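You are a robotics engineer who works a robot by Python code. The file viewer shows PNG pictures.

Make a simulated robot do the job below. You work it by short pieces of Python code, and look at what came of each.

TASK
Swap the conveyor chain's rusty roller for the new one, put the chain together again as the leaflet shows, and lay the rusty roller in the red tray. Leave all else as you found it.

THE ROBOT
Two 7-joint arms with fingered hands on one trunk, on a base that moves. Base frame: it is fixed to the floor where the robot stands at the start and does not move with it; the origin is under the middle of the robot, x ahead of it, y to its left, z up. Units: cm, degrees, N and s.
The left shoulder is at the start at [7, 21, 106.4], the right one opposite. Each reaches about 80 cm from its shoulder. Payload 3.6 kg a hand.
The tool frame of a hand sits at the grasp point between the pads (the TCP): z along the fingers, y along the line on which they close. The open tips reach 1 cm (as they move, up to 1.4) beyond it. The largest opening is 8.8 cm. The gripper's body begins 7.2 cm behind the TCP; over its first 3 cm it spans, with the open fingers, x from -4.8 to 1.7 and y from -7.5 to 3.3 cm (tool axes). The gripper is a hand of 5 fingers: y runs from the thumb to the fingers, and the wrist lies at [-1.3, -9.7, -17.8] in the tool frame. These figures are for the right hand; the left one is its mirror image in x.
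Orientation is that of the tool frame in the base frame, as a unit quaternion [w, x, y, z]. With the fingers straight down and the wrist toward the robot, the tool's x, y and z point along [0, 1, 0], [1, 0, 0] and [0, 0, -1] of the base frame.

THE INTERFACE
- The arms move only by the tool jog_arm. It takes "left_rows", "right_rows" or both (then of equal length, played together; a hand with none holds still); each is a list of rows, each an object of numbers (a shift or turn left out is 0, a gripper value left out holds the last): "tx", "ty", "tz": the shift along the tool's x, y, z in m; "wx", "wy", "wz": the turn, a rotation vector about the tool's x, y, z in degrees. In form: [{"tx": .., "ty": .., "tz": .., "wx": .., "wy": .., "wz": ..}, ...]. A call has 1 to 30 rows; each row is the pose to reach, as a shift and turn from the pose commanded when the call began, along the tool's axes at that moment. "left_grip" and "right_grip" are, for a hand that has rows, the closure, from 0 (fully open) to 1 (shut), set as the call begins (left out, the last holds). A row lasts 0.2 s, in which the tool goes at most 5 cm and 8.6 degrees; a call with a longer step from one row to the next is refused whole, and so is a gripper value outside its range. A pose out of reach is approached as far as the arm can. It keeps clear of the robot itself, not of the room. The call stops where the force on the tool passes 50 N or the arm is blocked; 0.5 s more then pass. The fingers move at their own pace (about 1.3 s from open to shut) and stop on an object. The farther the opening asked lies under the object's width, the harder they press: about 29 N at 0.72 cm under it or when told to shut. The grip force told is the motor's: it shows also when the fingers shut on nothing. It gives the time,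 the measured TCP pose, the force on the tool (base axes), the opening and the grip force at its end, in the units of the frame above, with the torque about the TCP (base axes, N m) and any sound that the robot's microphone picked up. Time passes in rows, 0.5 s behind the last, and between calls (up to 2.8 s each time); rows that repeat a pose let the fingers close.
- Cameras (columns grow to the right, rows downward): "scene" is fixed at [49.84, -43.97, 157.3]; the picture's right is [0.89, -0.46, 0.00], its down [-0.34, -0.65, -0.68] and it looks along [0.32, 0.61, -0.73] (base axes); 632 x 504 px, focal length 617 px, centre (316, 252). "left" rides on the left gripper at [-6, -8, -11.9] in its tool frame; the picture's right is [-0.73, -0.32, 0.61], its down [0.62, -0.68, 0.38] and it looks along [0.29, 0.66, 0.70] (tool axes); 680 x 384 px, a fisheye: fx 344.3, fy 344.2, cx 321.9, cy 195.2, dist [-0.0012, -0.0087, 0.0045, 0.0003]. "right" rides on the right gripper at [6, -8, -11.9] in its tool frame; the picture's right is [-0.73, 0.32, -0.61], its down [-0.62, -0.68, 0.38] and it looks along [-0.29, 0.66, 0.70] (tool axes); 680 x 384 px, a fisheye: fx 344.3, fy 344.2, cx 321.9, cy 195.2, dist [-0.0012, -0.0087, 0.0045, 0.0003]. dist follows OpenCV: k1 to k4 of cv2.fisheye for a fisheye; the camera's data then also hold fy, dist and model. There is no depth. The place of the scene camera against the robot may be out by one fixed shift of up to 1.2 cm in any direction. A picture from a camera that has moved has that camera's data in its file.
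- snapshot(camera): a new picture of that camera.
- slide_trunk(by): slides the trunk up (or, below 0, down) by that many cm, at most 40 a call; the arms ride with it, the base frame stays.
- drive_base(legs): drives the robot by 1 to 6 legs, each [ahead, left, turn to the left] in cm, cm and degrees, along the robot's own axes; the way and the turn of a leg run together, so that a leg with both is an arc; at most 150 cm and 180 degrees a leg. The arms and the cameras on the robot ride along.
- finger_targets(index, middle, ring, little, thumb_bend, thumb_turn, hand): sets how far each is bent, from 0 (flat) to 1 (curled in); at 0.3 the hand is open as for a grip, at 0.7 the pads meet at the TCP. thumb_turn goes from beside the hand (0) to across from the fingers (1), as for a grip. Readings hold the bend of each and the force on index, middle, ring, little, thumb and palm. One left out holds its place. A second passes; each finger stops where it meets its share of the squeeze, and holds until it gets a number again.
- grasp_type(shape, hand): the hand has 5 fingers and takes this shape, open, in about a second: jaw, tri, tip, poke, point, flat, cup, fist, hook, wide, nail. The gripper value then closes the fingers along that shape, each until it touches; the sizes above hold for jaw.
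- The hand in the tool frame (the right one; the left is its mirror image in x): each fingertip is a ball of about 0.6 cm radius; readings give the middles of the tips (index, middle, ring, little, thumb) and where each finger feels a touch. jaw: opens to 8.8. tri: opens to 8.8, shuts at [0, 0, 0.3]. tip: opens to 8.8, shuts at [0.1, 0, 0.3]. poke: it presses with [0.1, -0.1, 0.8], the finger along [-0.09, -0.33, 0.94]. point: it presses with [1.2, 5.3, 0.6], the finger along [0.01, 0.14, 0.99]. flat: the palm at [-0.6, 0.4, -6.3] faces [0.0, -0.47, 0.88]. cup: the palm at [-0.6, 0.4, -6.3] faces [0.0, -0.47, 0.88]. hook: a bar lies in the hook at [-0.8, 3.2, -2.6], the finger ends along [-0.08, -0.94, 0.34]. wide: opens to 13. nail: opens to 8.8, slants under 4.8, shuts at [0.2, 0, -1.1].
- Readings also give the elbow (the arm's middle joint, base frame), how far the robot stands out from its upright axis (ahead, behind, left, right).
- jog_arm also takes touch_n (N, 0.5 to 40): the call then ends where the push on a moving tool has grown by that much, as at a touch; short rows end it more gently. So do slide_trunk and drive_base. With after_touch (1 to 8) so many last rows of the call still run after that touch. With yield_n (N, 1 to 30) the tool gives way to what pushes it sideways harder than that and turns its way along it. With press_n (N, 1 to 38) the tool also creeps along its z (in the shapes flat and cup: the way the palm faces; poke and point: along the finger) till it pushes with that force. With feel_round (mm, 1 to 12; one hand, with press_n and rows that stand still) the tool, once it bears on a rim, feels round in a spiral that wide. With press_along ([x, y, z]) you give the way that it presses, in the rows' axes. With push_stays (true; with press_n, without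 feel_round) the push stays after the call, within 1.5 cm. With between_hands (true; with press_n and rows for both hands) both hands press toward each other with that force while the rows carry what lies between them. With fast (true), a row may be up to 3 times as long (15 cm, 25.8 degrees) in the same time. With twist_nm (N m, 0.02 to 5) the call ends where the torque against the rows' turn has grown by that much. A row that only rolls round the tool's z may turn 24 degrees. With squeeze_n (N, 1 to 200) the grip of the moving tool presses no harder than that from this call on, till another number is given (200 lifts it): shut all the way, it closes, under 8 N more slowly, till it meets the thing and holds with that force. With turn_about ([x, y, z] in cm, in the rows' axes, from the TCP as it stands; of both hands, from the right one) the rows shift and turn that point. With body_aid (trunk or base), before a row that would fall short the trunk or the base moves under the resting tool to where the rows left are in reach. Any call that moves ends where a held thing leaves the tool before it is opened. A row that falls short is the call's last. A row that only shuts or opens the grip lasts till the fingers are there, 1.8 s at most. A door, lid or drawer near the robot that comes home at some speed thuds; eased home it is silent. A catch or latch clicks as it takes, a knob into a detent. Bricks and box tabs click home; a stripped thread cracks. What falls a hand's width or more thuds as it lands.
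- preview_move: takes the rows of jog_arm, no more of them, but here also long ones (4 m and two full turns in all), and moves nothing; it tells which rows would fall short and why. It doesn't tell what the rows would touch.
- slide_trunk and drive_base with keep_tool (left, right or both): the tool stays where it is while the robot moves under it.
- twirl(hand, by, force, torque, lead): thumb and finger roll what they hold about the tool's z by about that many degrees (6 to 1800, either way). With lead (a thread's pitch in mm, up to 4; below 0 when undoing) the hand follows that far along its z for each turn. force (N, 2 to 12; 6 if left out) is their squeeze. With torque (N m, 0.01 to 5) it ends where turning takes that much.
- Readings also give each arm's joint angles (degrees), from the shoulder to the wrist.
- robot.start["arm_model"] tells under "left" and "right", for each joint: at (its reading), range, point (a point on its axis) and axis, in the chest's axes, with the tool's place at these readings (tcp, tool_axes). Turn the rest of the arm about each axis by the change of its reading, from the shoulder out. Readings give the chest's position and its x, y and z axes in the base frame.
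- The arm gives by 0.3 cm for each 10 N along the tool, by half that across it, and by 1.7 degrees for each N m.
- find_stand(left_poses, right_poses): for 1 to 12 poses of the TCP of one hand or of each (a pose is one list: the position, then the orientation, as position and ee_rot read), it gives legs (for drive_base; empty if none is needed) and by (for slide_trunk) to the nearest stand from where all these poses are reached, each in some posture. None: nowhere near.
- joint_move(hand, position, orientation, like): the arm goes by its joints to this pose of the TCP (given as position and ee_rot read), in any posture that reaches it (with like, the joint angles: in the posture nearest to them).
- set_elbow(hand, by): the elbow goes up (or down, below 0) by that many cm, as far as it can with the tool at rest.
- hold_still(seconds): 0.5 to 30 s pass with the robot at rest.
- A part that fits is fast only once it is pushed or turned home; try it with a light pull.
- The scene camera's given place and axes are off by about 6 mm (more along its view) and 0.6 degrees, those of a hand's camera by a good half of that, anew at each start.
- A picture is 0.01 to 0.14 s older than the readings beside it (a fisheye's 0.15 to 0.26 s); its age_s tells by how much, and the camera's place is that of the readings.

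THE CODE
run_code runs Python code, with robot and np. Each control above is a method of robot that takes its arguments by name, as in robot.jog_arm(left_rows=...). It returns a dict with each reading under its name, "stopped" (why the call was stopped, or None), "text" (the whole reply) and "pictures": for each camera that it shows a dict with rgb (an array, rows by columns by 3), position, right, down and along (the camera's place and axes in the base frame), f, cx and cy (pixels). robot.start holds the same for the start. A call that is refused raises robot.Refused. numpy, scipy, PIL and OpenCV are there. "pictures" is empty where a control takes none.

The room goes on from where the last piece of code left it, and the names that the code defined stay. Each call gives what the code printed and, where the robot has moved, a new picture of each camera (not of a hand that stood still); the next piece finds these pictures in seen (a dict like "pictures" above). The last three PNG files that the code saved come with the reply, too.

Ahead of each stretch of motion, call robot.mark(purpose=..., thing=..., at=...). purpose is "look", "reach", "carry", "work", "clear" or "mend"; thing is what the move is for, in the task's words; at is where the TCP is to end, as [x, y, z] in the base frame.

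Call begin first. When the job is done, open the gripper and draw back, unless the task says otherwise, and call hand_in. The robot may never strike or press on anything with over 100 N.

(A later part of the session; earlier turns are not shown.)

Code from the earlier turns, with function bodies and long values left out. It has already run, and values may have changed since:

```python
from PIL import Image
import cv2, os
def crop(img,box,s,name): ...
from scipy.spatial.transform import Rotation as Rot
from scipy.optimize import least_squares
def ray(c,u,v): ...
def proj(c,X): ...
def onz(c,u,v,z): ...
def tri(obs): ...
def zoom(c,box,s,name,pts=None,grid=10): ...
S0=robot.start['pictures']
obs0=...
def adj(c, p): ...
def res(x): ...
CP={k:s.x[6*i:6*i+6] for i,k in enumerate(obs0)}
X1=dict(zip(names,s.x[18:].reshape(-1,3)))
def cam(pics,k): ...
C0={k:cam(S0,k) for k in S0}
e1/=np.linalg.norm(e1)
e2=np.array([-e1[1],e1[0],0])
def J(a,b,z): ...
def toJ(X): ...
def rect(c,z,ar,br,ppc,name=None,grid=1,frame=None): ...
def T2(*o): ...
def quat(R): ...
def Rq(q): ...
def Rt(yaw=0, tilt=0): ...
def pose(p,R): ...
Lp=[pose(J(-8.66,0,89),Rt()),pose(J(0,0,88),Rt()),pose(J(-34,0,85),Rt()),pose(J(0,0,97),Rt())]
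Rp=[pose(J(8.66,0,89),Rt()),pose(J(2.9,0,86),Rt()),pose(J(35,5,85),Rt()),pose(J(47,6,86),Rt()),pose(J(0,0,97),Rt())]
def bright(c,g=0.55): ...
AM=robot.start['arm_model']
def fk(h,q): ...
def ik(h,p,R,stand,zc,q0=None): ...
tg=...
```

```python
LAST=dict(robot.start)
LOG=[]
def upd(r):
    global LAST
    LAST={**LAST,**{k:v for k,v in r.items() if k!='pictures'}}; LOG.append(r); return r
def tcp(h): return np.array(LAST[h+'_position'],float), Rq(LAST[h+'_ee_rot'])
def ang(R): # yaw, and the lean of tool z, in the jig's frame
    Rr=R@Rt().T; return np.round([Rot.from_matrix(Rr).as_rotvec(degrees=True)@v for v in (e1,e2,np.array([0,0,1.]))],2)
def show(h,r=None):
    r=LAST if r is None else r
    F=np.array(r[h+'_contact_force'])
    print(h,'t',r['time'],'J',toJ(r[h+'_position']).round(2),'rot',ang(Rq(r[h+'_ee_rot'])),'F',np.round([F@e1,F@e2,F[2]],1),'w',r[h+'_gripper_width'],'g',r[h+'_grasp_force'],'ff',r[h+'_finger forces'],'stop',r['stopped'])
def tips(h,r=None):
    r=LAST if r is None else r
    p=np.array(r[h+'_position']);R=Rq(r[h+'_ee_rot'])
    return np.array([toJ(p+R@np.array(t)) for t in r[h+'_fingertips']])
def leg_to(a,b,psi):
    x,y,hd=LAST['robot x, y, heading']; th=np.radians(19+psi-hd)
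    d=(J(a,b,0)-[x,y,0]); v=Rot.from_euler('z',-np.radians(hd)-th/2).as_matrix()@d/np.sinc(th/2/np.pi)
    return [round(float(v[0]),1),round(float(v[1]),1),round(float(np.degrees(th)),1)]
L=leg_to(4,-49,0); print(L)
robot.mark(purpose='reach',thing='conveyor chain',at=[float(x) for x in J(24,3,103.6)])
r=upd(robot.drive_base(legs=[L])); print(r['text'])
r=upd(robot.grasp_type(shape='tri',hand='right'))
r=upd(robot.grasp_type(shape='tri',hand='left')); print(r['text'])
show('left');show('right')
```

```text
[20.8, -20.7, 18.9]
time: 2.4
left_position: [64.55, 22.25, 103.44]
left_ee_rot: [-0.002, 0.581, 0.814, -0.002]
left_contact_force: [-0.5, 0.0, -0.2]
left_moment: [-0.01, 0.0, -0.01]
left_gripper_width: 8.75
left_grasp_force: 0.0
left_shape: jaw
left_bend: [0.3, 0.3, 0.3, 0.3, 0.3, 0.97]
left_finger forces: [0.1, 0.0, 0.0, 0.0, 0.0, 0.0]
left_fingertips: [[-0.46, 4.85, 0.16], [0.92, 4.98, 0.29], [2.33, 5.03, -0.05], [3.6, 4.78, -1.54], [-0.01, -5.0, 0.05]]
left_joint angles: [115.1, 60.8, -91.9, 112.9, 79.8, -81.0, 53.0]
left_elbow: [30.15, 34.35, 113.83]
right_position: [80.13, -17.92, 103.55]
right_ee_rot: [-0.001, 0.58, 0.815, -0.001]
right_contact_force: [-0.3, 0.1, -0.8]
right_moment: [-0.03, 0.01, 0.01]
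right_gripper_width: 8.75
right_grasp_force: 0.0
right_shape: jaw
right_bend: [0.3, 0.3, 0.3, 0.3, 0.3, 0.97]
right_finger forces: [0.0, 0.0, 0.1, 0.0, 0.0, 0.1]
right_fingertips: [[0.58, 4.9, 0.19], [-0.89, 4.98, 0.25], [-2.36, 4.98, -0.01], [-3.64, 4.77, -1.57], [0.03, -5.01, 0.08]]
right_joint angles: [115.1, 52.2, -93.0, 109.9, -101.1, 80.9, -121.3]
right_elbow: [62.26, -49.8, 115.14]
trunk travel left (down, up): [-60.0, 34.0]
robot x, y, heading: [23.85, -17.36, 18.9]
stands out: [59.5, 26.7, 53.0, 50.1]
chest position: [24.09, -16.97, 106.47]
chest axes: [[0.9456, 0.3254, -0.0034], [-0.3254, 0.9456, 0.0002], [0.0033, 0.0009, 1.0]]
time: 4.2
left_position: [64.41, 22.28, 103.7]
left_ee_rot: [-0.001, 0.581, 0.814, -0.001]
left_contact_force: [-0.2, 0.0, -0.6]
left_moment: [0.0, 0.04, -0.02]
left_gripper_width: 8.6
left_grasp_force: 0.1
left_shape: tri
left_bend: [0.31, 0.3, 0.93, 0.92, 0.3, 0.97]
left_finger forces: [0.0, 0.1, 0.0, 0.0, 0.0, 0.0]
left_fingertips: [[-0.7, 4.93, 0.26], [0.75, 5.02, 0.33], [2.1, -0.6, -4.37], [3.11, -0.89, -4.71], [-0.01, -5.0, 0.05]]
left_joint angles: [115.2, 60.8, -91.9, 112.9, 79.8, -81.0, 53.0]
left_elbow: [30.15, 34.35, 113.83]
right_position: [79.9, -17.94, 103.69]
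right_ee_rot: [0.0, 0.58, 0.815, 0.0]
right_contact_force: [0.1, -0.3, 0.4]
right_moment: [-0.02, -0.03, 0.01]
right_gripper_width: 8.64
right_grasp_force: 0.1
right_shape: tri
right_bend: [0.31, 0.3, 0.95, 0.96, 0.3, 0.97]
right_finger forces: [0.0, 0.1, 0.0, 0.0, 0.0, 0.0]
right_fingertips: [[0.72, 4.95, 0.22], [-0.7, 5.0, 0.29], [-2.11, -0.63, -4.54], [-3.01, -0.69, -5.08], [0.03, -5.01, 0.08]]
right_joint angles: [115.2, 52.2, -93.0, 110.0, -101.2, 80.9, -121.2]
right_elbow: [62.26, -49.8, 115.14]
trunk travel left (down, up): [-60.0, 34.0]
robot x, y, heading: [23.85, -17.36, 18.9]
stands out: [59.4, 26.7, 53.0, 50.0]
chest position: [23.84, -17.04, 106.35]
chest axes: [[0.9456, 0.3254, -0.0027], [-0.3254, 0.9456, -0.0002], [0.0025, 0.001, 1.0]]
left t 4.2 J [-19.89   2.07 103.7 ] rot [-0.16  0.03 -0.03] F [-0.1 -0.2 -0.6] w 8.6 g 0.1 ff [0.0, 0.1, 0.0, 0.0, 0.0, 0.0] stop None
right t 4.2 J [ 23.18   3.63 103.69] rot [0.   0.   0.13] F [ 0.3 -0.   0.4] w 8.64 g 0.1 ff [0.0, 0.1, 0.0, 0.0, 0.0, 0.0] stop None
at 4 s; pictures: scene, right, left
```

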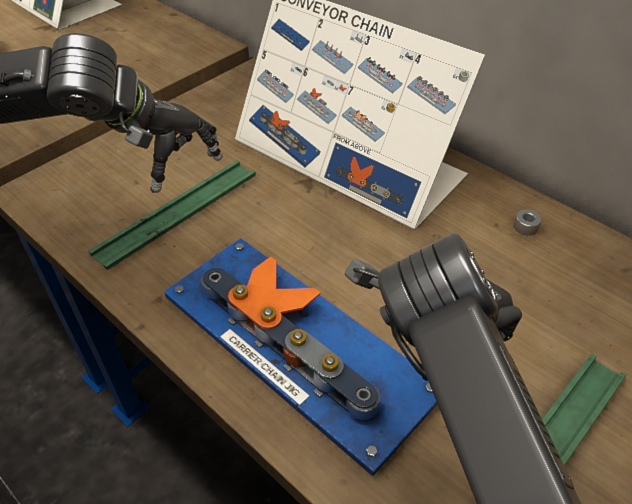

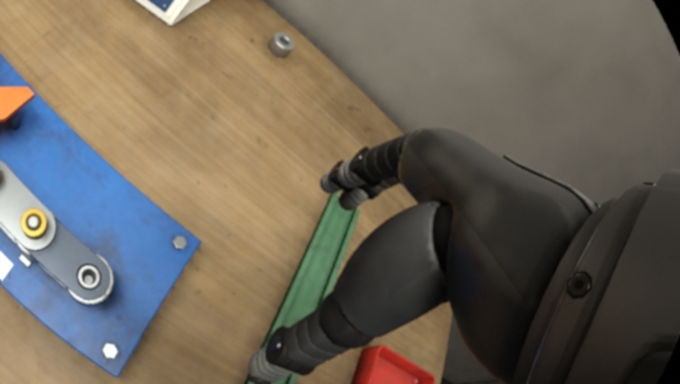

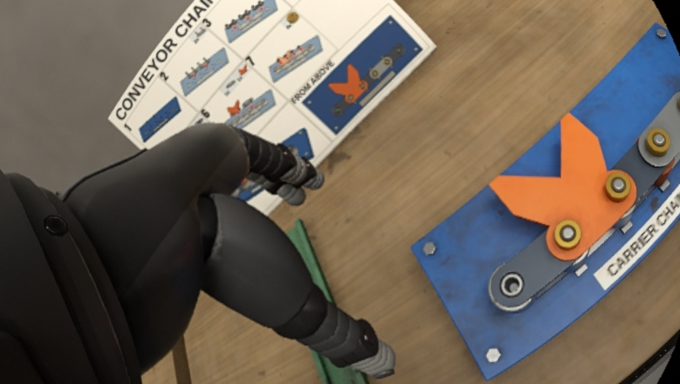

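```python
S1=dict(seen)
zoom(S1['right'],(0,180,220,384),6,'a.png')
zoom(S1['left'],(410,100,680,384),4.5,'b.png')
zoom(S1['left'],(480,160,650,320),8,'c.png')
```

```text
at 4 s; pictures: a.png, b.png, c.png
```

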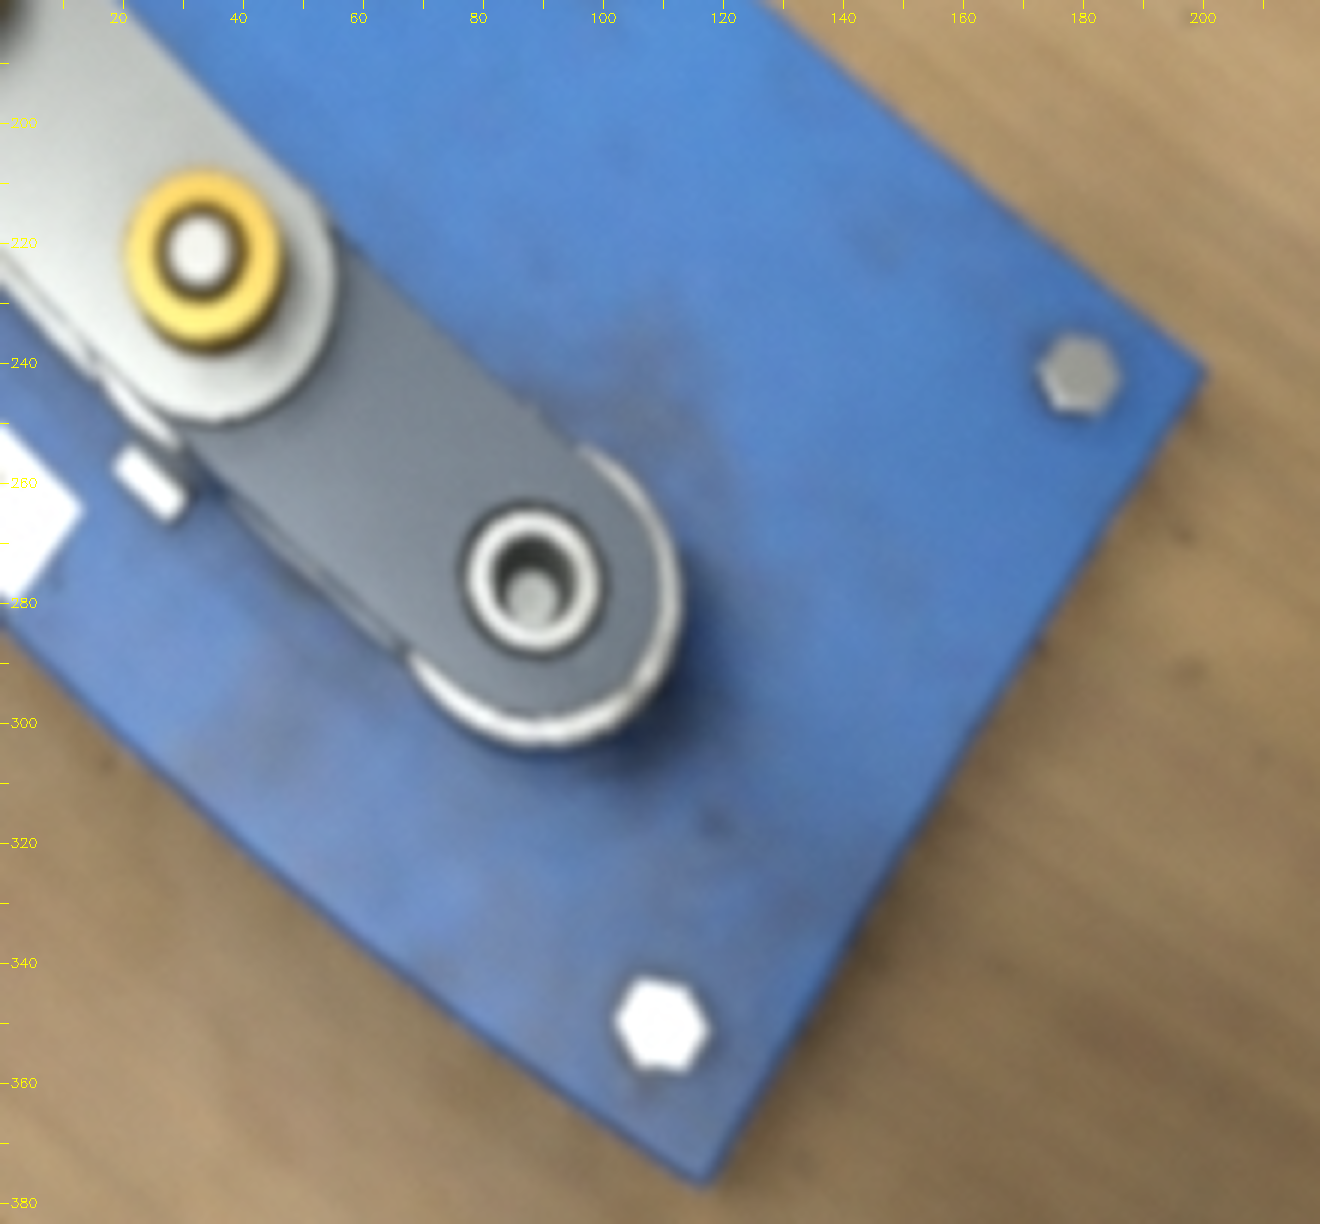

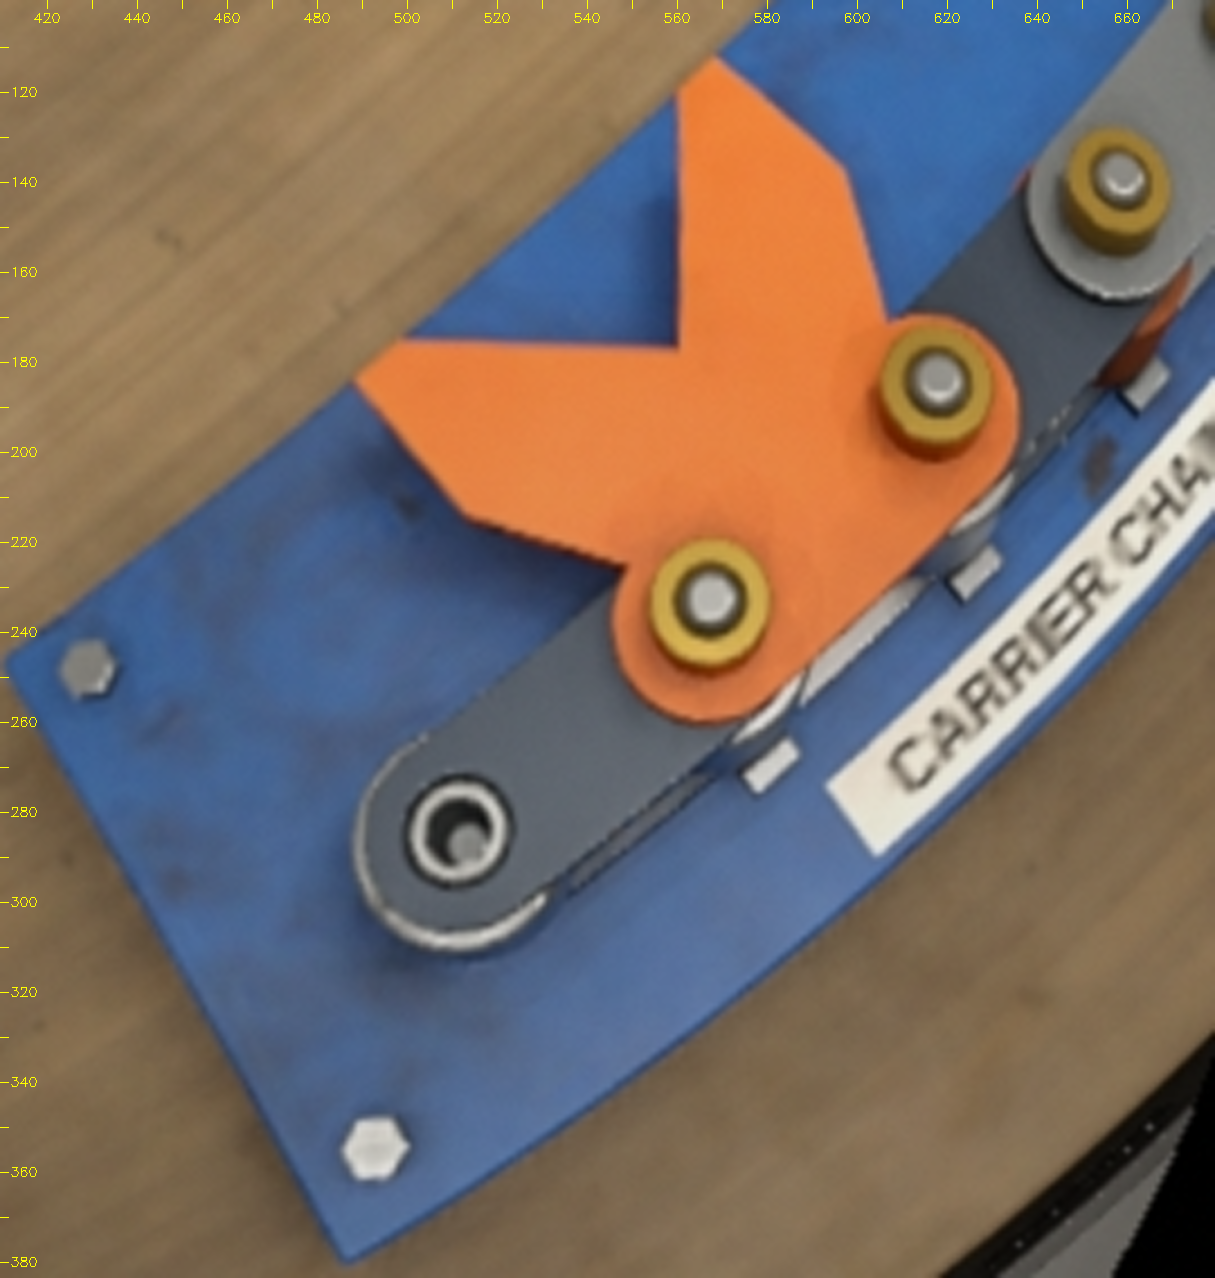

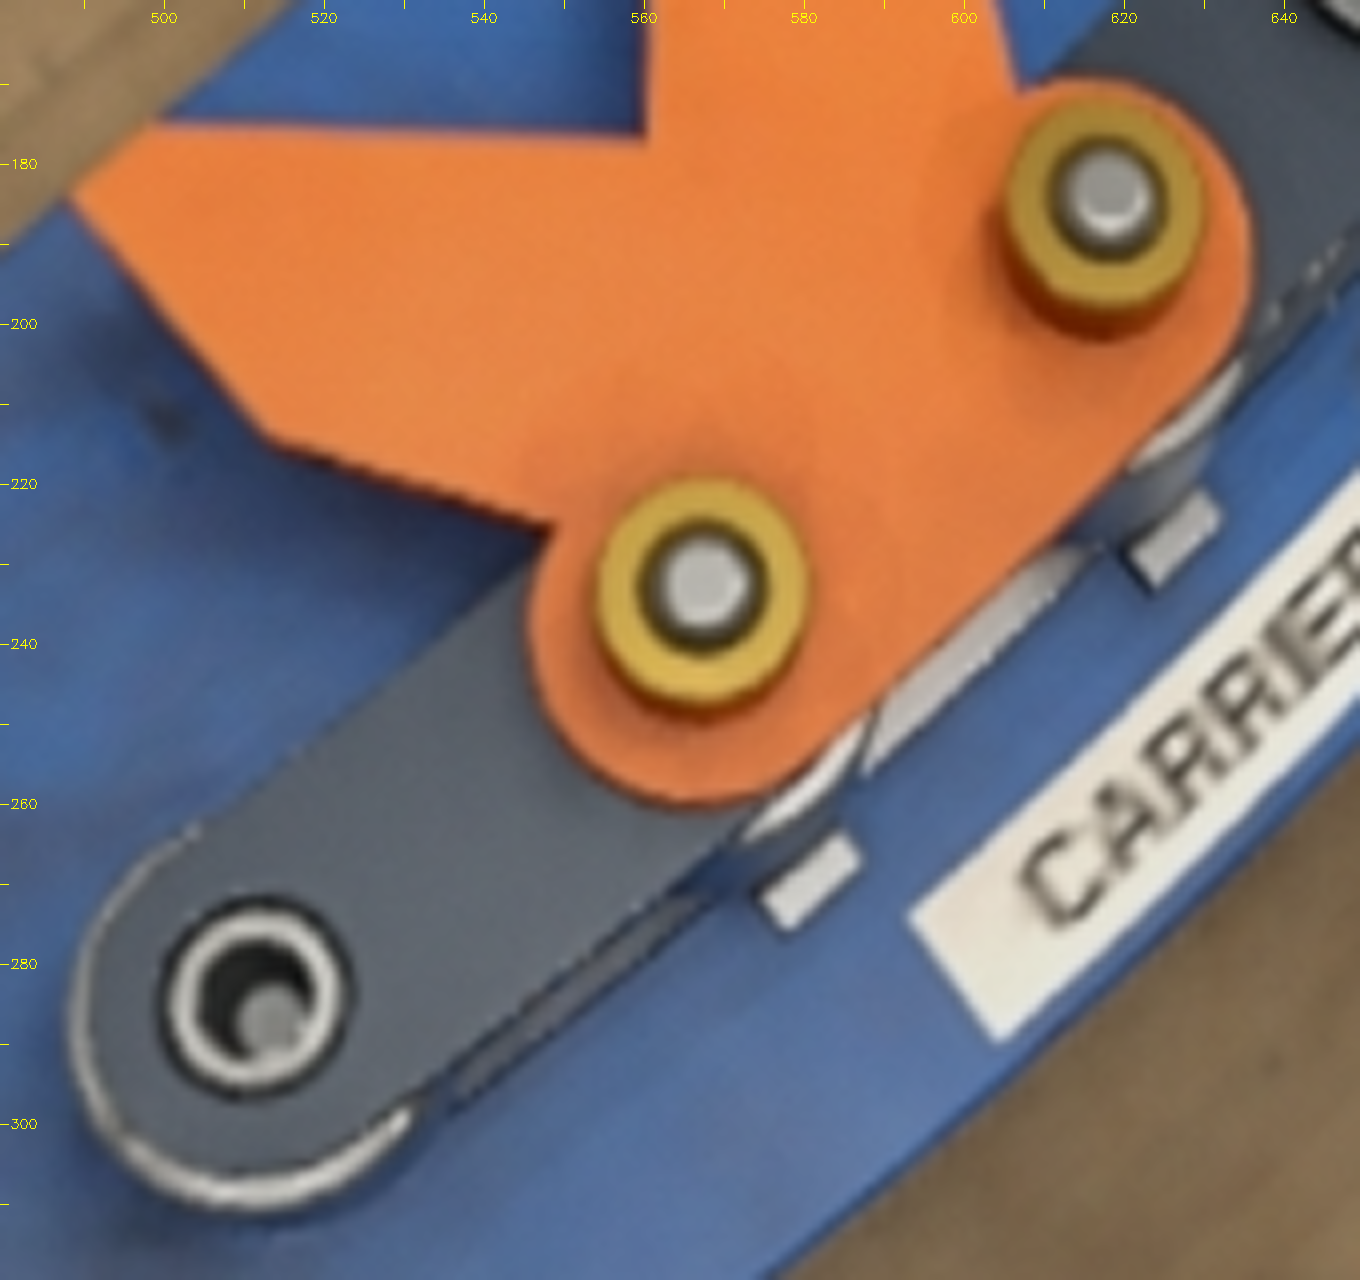

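```python
OBS=[]
def addobs(c,k,d):
    for n,uv in d.items(): OBS.append((c,k,n,np.array(uv,float)))
for k in obs0: addobs(S0[k],k,obs0[k])
addobs(S1['right'],'right',dict(p4=(32.8,221.3),b5=(88.5,276.2),BR=(179.3,242.0),FR=(109.8,350.2)))
addobs(S1['left'],'left',dict(b0=(511.4,284.1),p1=(567.5,232.4),p2=(618.25,183.4),notch=(560.6,177.9),tipL=(488,184.25),p3=(658.8,138.2),BL=(429.1,247.9),FL=(493.1,354.6),tipR=(568.2,111.7)))
KS=['scene','right','left']
def bundle(verbose=True):
    global CP,X1,VP
    views=[]; 
    for c,k,n,uv in OBS:
        if k!='scene' and not any(c is v for v in views): views.append(c)
    vi=[next((i for i,v in enumerate(views) if v is c),-1) for c,k,n,uv in OBS]
    nm=sorted({o[2] for o in OBS}); nv=len(views)
    for n in nm:
        if n not in X1: X1[n]=tri([(adj(c,CP[k]),*uv) for c,k,n2,uv in OBS if n2==n])[0]
    def res(x,det=False):
        X=x[18+6*nv:].reshape(-1,3); r=[]; cache={}
        for (c,k,n,uv),i in zip(OBS,vi):
            if id(c) not in cache:
                p=x[6*KS.index(k):6*KS.index(k)+6]+(x[18+6*i:24+6*i] if i>=0 else 0); cache[id(c)]=adj(c,p)
            r+=list((proj(cache[id(c)],X[nm.index(n)])-uv)/0.4)
        if det: return np.array(r).reshape(-1,2)*0.4
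        r+=list(x[0:3]/0.7)+list(x[3:6]/0.4)+list(x[6:9]/0.22)+list(x[9:12]/0.25)+list(x[12:15]/0.22)+list(x[15:18]/0.25)
        r+=list((x[18:18+6*nv].reshape(-1,6)/np.array([.04,.04,.04,.07,.07,.07])).ravel())
        g=lambda n:X[nm.index(n)]
        for grp in (['BL','FL','BR','FR'],['p1','p2','p3','p4'],['b0','b5'],['notch','tipR','tipL']):
            z=np.array([g(n)[2] for n in grp]); r+=list((z-z.mean())/0.02)
        return np.array(r)
    s=least_squares(res,np.r_[np.concatenate([CP[k] for k in KS]),np.zeros(6*nv),np.concatenate([X1[n] for n in nm])],loss='soft_l1')
    CP={k:s.x[6*i:6*i+6] for i,k in enumerate(KS)}; X1=dict(zip(nm,s.x[18+6*nv:].reshape(-1,3)))
    e=res(s.x,True); print('cost',s.cost,'rms',np.sqrt((e**2).mean()),'max',np.abs(e).max()); print(s.x[:18].reshape(3,6).round(2))
    if verbose:
        for n in nm: print(n,toJ(X1[n]).round(2))
bundle()
def circ(a,b,z,r,n=48): 
    t=np.linspace(0,2*np.pi,n,endpoint=False); return [J(a+r*np.cos(u),b+r*np.sin(u),z) for u in t]
def over(c,box,s,name,curves,grid=10):
    im=zoom(c,box,s,'tmp.jpg',grid=grid)
    for cv_ in curves:
        uv=(proj(c,np.array(cv_))-[box[0],box[1]]+.5)*s
        for u,v in uv: cv2.circle(im,(int(round(u)),int(round(v))),1,(0,255,0),-1)
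    if name: Image.fromarray(im).save(name)
    return im
zoom(S1['right'],(255,20,310,70),14,'c.png')
def chaincurves():
    cs=[]
    for n in ('p1','p2','p3','p4'):
        a,b,z=toJ(X1[n]); cs+=[circ(a,b,z-0.2,1.15,24),circ(a,b,z-1.15,1.15,24)]
    for n in ('b0','b5'):
        a,b,z=toJ(X1[n]); cs+=[circ(a,b,z,0.85,16),circ(a,b,z-0.5,2.0),circ(a,b,z-2.8,2.0)]
    return cs
over(cam(S0,'left'),(400,0,560,190),7,'a.png',chaincurves())
over(cam(S0,'right'),(120,30,270,150),8,'b.png',chaincurves());
```

```text
cost 10.954461919381455 rms 0.1863951616247604 max 0.9085203166198994
[[-0.21  0.78  0.33  0.4   0.12  0.26]
 [ 0.11 -0.05  0.12 -0.1   0.3  -0.05]
 [-0.06 -0.07  0.01 -0.02  0.04  0.11]]
BL [-18.96   8.71  84.22]
BR [19.23  8.61 84.22]
FL [-18.97  -3.65  84.22]
FR [19.22 -3.71 84.22]
b0 [-14.29   0.05  87.55]
b5 [14.55 -0.01 87.54]
notch [-5.65  4.19 88.18]
p1 [-8.51  0.01 89.29]
p2 [-2.73  0.   89.29]
p3 [ 3.01  0.   89.29]
p4 [ 8.76  0.01 89.29]
tipL [-10.81   8.15  88.17]
tipR [-0.49  8.16 88.18]
at 4 s; pictures: c.png, a.png, b.png
```

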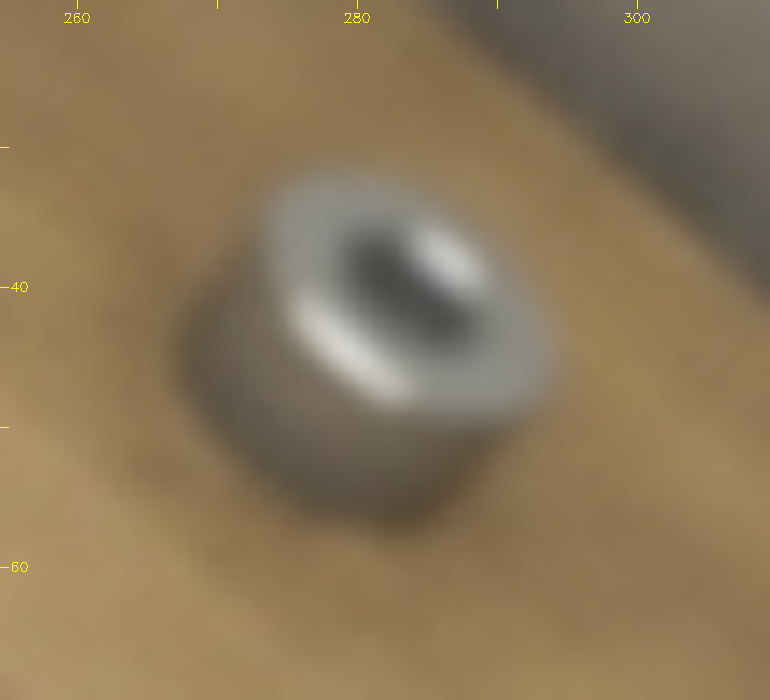

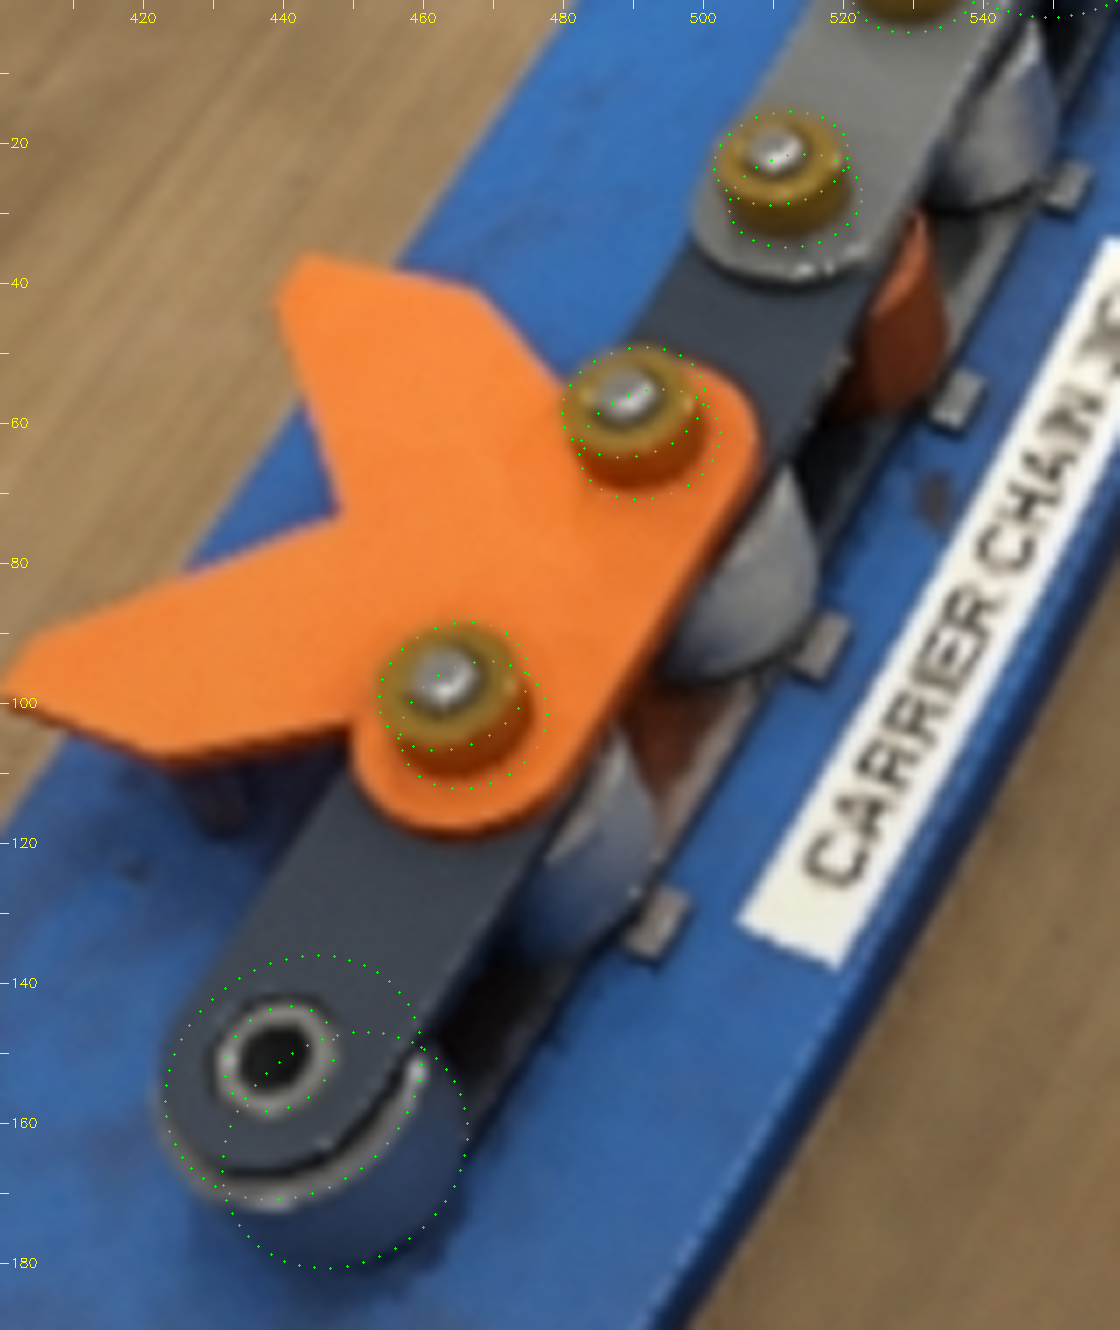

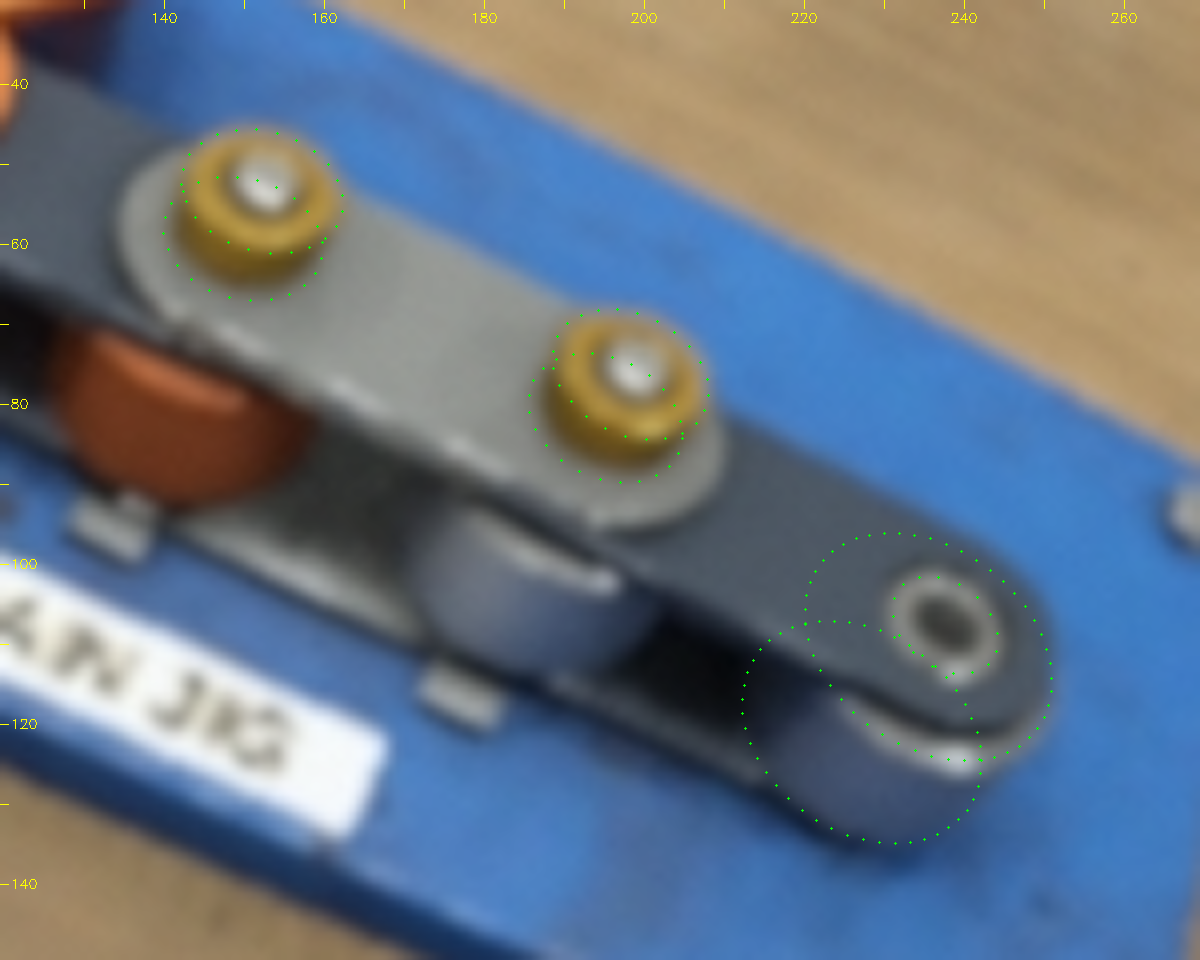

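```python
from scipy.spatial.transform import Slerp
def rounded(pts,rad):
    pts=[np.array(p,float) for p in pts]; out=[pts[0]]
    for i in range(1,len(pts)-1):
        a,b,c=pts[i-1],pts[i],pts[i+1]
        r=rad[i-1] if hasattr(rad,'__len__') else rad
        la,lc=np.linalg.norm(a-b),np.linalg.norm(c-b)
        if la<1e-6 or lc<1e-6: continue
        ra,rc=r if hasattr(r,'__len__') else (r,r)
        p0=b+(a-b)/la*min(ra,la*(0.95 if i==1 else .5)); p2=b+(c-b)/lc*min(rc,lc*(0.95 if i==len(pts)-2 else .5))
        for t in np.linspace(0,1,14): out.append((1-t)**2*p0+2*t*(1-t)*b+t*t*p2)
    out.append(pts[-1]); return np.array(out)
def plan(h,wps,R1=None,vmax=4.0,acc=1.1,v0=0.7,v1=0.5,rad=3,n=None,start=None):
    p0,R0=tcp(h) if start is None else start; R1=Rt() if R1 is None else R1
    P=rounded([p0]+list(wps),rad); s=np.r_[0,np.cumsum(np.linalg.norm(np.diff(P,axis=0),axis=1))]; L=max(s[-1],1e-6)
    g=np.linspace(0,L,400); v=np.minimum(vmax,np.minimum(np.sqrt(v0**2+2*acc*g),np.sqrt(v1**2+2*acc*(L-g))))
    t=np.r_[0,np.cumsum(np.diff(g)/(0.5*(v[1:]+v[:-1])))]
    th=np.degrees(Rot.from_matrix(R0.T@R1).magnitude())
    N=max(1,int(np.ceil(t[-1])),int(np.ceil(th/5.0))) if n is None else n
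    ss=np.interp(np.arange(1,N+1)/N*t[-1],t,g)
    pos=np.stack([np.interp(ss,s,P[:,i]) for i in range(3)],1)
    u=np.arange(1,N+1)/N; u=u*u*(3-2*u)
    Rs=Slerp([0,1],Rot.from_matrix([R0,R1]))(u).as_matrix()
    return list(zip(pos,Rs))
def torows(h,pl):
    p0,R0=tcp(h); rows=[]
    for p,R in pl:
        d=R0.T@(p-p0)/100; w=Rot.from_matrix(R0.T@R).as_rotvec(degrees=True)
        rows.append(dict(tx=float(d[0]),ty=float(d[1]),tz=float(d[2]),wx=float(w[0]),wy=float(w[1]),wz=float(w[2])))
    return rows
def jog(rows,grip=None,**kw):
    a={h+'_rows':r for h,r in rows.items()}
    for h,g in (grip or {}).items():
        if g is not None: a[h+'_grip']=float(g)
    r=upd(robot.jog_arm(**a,**kw))
    for h in rows: show(h)
    extra=[l for l in r['text'].split('\n') if not any(l.startswith(x) for x in ('time','left_','right_','trunk travel','robot x','stands out','chest '))]
    if extra: print('   ',extra)
    return r
def go(h,wps,R1=None,grip=None,kw={},**pk):
    return jog({h:torows(h,plan(h,wps,R1,**pk))},{h:grip},**kw)
def mark(p,t,at): robot.mark(purpose=p,thing=t,at=[round(float(x),1) for x in at])
def PJ(n): return toJ(X1[n])
a,b,z=PJ('p4')
mark('reach','brass collar',J(a,b,89.4))
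r=go('right',[J(a+2,b,96.5),J(a,b,92.0)],grip=0.64,rad=4)
print(LAST['right_fingertips'],LAST['right_joint angles'],LAST['chest position'])
```

```text
right t 6.9 J [ 8.65  0.02 92.04] rot [-0.03 -0.16  0.13] F [ 0.4  0.7 -1.1] w 2.99 g 0.1 ff [0.1, 0.0, 0.1, 0.1, 0.0, 0.1] stop None
    ["right joints allow a turn about the tool's z of: [90.0, -60.0]"]
[[0.73, 2.14, 0.31], [-0.73, 2.19, 0.39], [-2.11, -0.63, -4.54], [-2.99, -0.67, -5.18], [-0.01, -2.21, 0.32]] [119.5, 27.4, -115.4, 117.9, -110.7, 68.3, -84.0] [23.81, -16.86, 106.34]
at 7 s; pictures: scene, right
```

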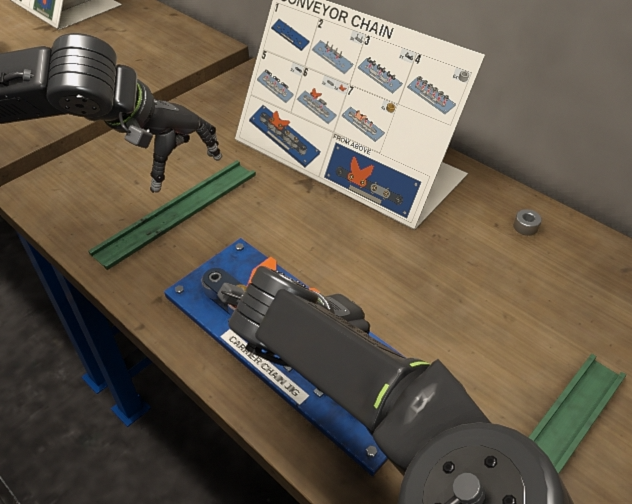

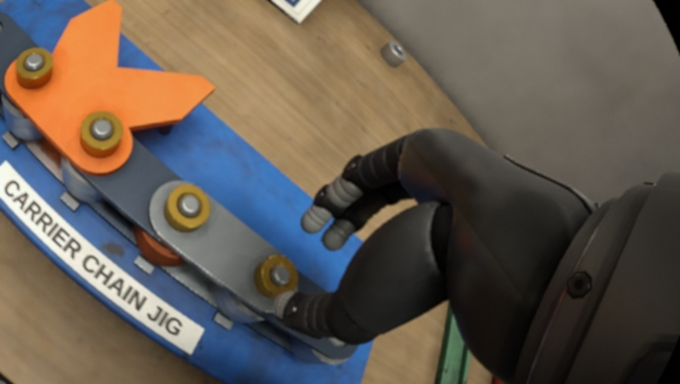

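```python
S2=dict(seen); S2['left']=robot.snapshot(camera='left')['pictures']['left']
def ball(c,X,r=0.6):
    d=X-c['position']; d/=np.linalg.norm(d); u=np.cross(d,[0,0,1.]);u/=np.linalg.norm(u);v=np.cross(d,u)
    return [X+r*(np.cos(t)*u+np.sin(t)*v) for t in np.linspace(0,6.28,24)]
def tipballs(c,h): return [ball(c,J(*t)) for t in tips(h)[[0,1,4]]]
def pincurves():
    cs=[]
    for n in ('p1','p2','p3','p4'):
        a,b,z=PJ(n); cs+=[circ(a,b,z-0.24,1.08,24),circ(a,b,z,0.36,10)]
    return cs
c=cam(S2,'right')
over(c,(150,170,370,340),6,'a.png',pincurves()+tipballs(c,'right'))
over(c,(0,0,230,190),6,'b.png',pincurves())
c=cam(S2,'left')
over(c,(520,0,680,260),5,'c.png',pincurves()+tipballs(c,'right'));
```

```text
at 7 s; pictures: a.png, b.png, c.png
```

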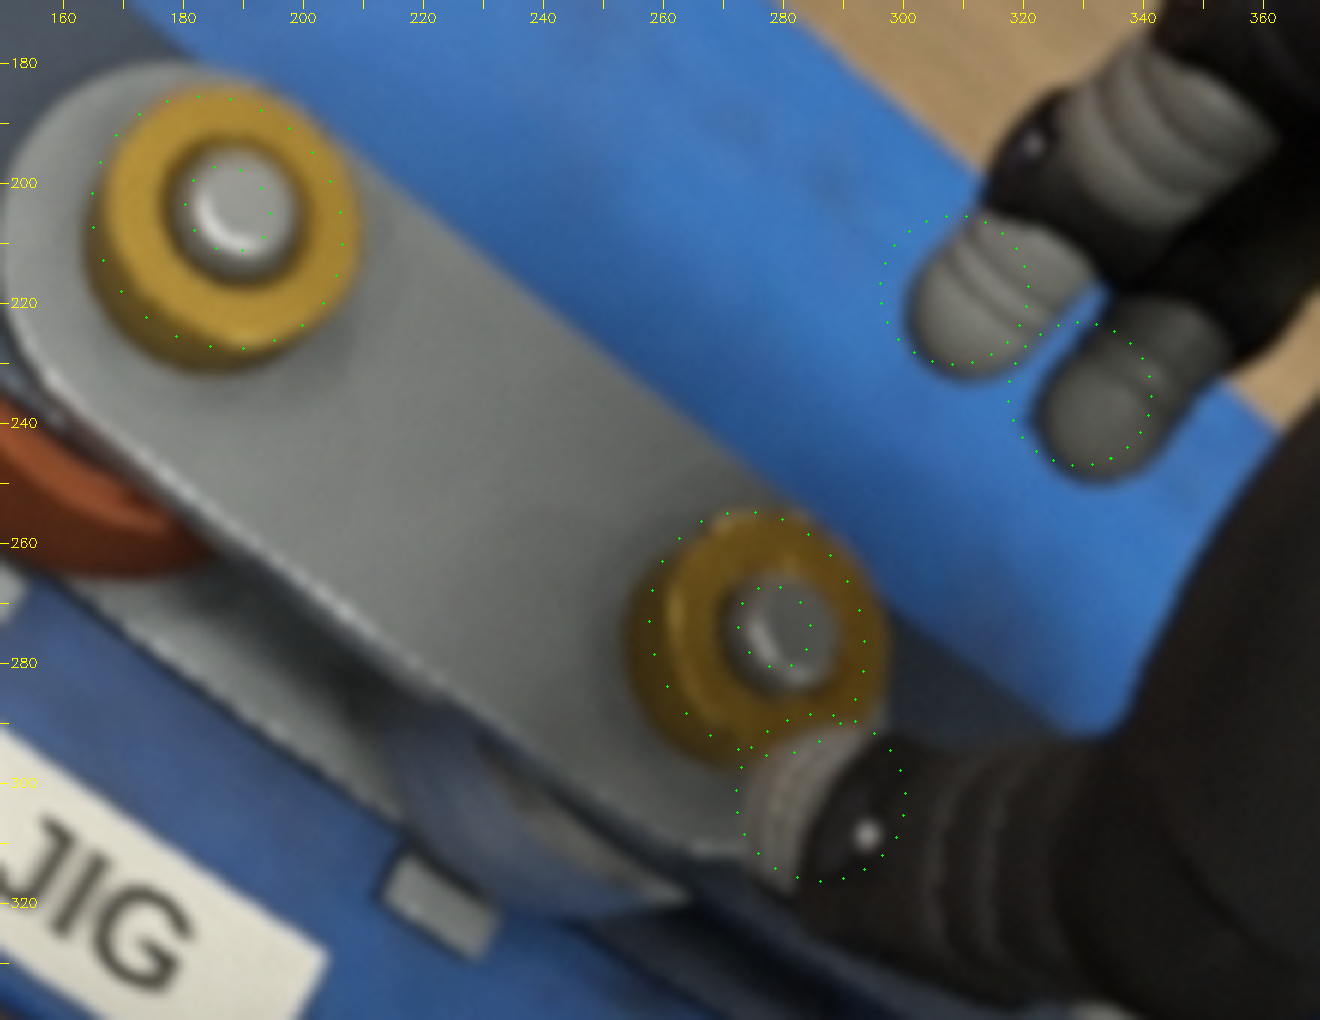

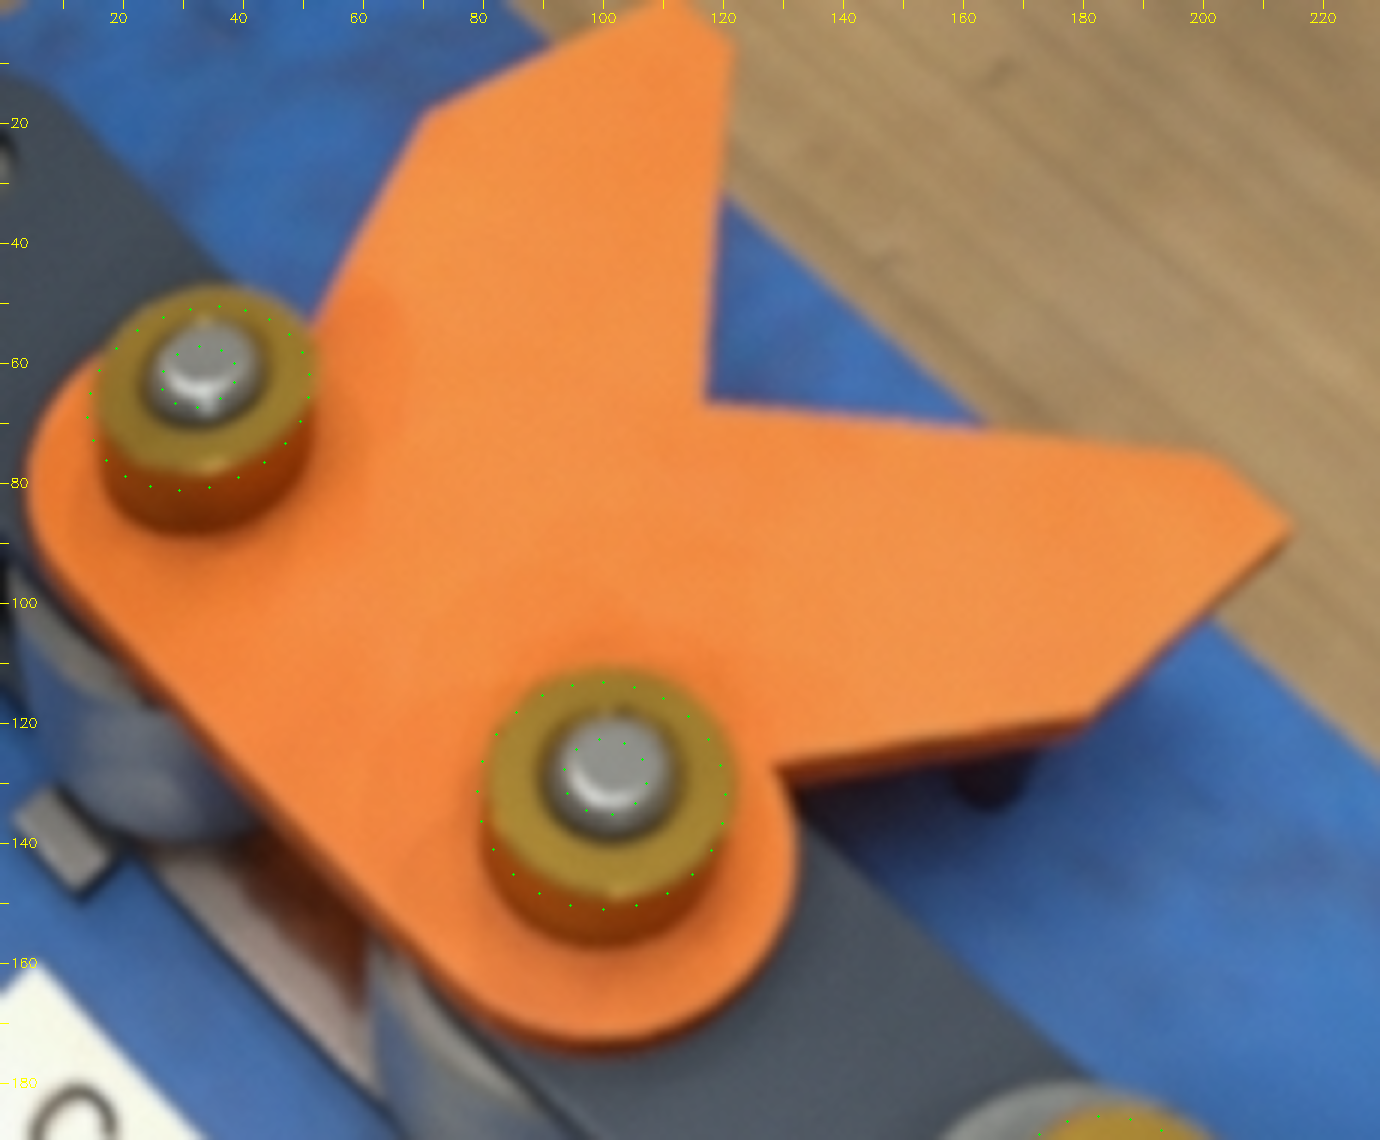

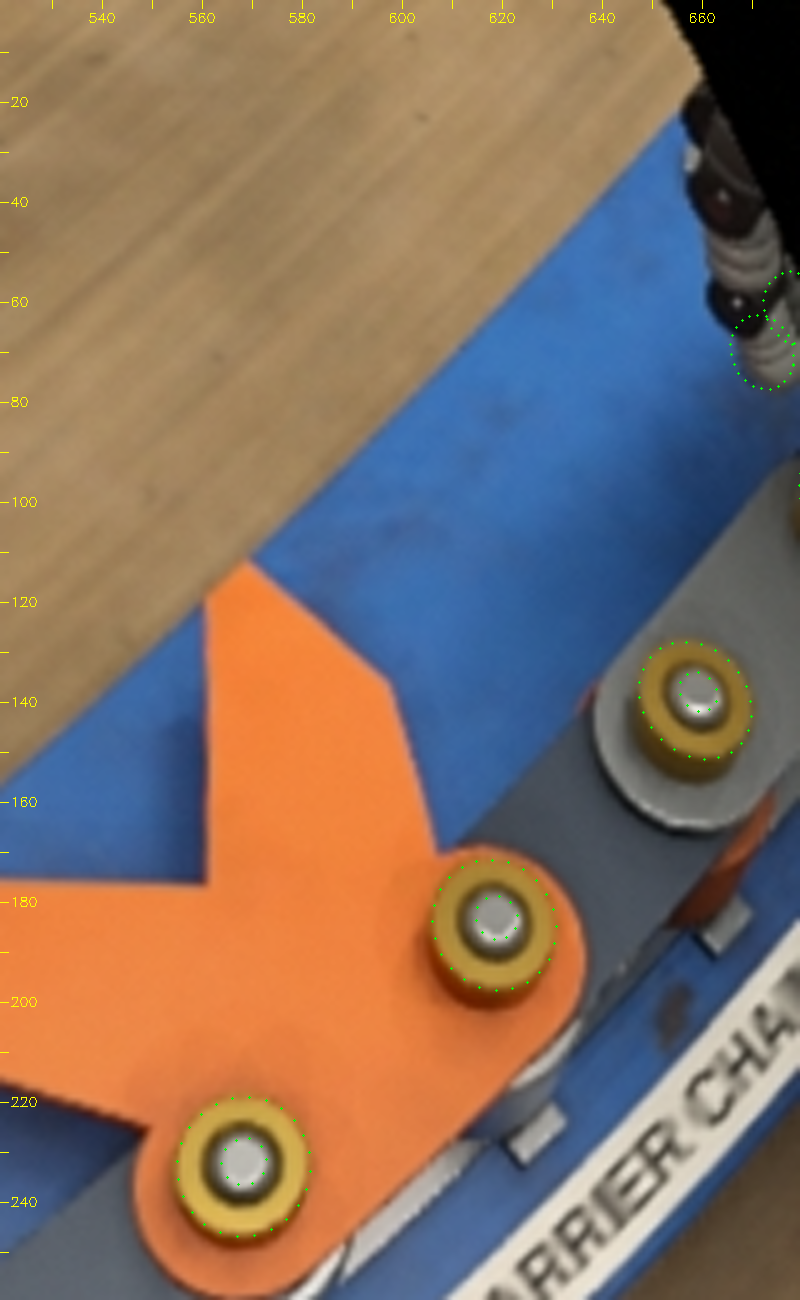

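```python
OBS=[o for o in OBS if not (o[2] in('p1','p2','p3','p4') and any(o[0] is S0[k] for k in S0))]
addobs(S2['right'],'right',dict(p3=(190.7,202.5),p4=(282.8,272.8),p1=(34,58.2),p2=(101.7,125.7),notch=(117,66.7),tipR=(215.5,87.3)))
bundle()
```

```text
cost 11.768626226245399 rms 0.18955339089721812 max 0.6809877131989595
[[-0.25  0.51  0.39  0.24  0.17  0.3 ]
 [-0.02 -0.02  0.1  -0.05  0.5  -0.01]
 [-0.13 -0.12 -0.02  0.    0.16  0.1 ]]
BL [-18.9    8.72  84.26]
BR [19.23  8.62 84.26]
FL [-18.92  -3.64  84.26]
FR [19.2  -3.69 84.26]
b0 [-14.24   0.06  87.57]
b5 [14.53  0.01 87.57]
notch [-5.6   4.18 88.23]
p1 [-8.51  0.01 89.49]
p2 [-2.75 -0.02 89.49]
p3 [ 3.02 -0.02 89.49]
p4 [ 8.8  -0.   89.49]
tipL [-10.76   8.16  88.22]
tipR [-0.43  8.17 88.23]
at 7 s; pictures: none, as the robot has not moved
```

```python
a,b,z=PJ('p4')
pl=[(J(a,b,zz),Rt()) for zz in (91.4,90.8,90.3,89.9,89.6,89.4,89.25,89.1,89.0,88.9,88.8)]
r=jog({'right':torows('right',pl)},{'right':0.685},touch_n=2.0)
print(tips('right')[[0,1,4]]); print(r['text'])
```

```text
right t 9.5 J [ 8.96  0.05 88.8 ] rot [-0.03 -0.16  0.13] F [1.3 0.3 0.9] w 2.68 g 0.0 ff [0.0, 0.0, 0.0, 0.1, 0.0, 0.0] stop None
    ["right joints allow a turn about the tool's z of: [90.0, -60.0]"]
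[[ 8.271  1.987 88.447]
 [ 9.671  1.951 88.481]
 [ 8.939 -1.921 88.511]]
time: 9.5
left_position: [64.39, 22.32, 103.58]
left_ee_rot: [-0.001, 0.581, 0.814, -0.002]
left_contact_force: [-0.3, -0.6, 0.3]
left_moment: [-0.03, -0.01, -0.02]
left_gripper_width: 8.6
left_grasp_force: 0.1
left_shape: tri
left_bend: [0.31, 0.3, 0.95, 0.95, 0.3, 0.97]
left_finger forces: [0.0, 0.0, 0.0, 0.0, 0.0, 0.1]
left_fingertips: [[-0.7, 4.93, 0.26], [0.75, 5.02, 0.33], [2.08, -0.59, -4.59], [3.07, -0.68, -5.07], [-0.01, -5.0, 0.05]]
left_joint angles: [115.2, 60.8, -91.8, 112.9, 79.9, -81.1, 53.0]
left_elbow: [29.87, 34.3, 113.41]
right_position: [71.89, -5.66, 88.8]
right_ee_rot: [0.001, 0.58, 0.815, -0.001]
right_contact_force: [0.7, -1.1, 0.9]
right_moment: [0.04, 0.0, 0.02]
right_gripper_width: 2.68
right_grasp_force: 0.0
right_shape: tri
right_bend: [0.57, 0.58, 0.95, 0.97, 0.58, 1.0]
right_finger forces: [0.0, 0.0, 0.0, 0.1, 0.0, 0.0]
right_fingertips: [[0.69, 1.94, 0.35], [-0.71, 1.9, 0.32], [-2.11, -0.63, -4.54], [-2.99, -0.67, -5.18], [0.03, -1.97, 0.29]]
right_joint angles: [116.0, 27.1, -117.5, 118.4, -115.9, 67.3, -81.0]
right_elbow: [65.7, -37.23, 117.74]
right joints allow a turn about the tool's z of: [90.0, -60.0]
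trunk travel left (down, up): [-60.0, 34.0]
robot x, y, heading: [23.85, -17.36, 18.9]
stands out: [57.9, 26.7, 53.1, 39.6]
chest position: [23.82, -16.87, 106.34]
chest axes: [[0.9456, 0.3254, -0.0028], [-0.3254, 0.9456, -0.0008], [0.0024, 0.0016, 1.0]]
at 10 s; pictures: scene, right
```

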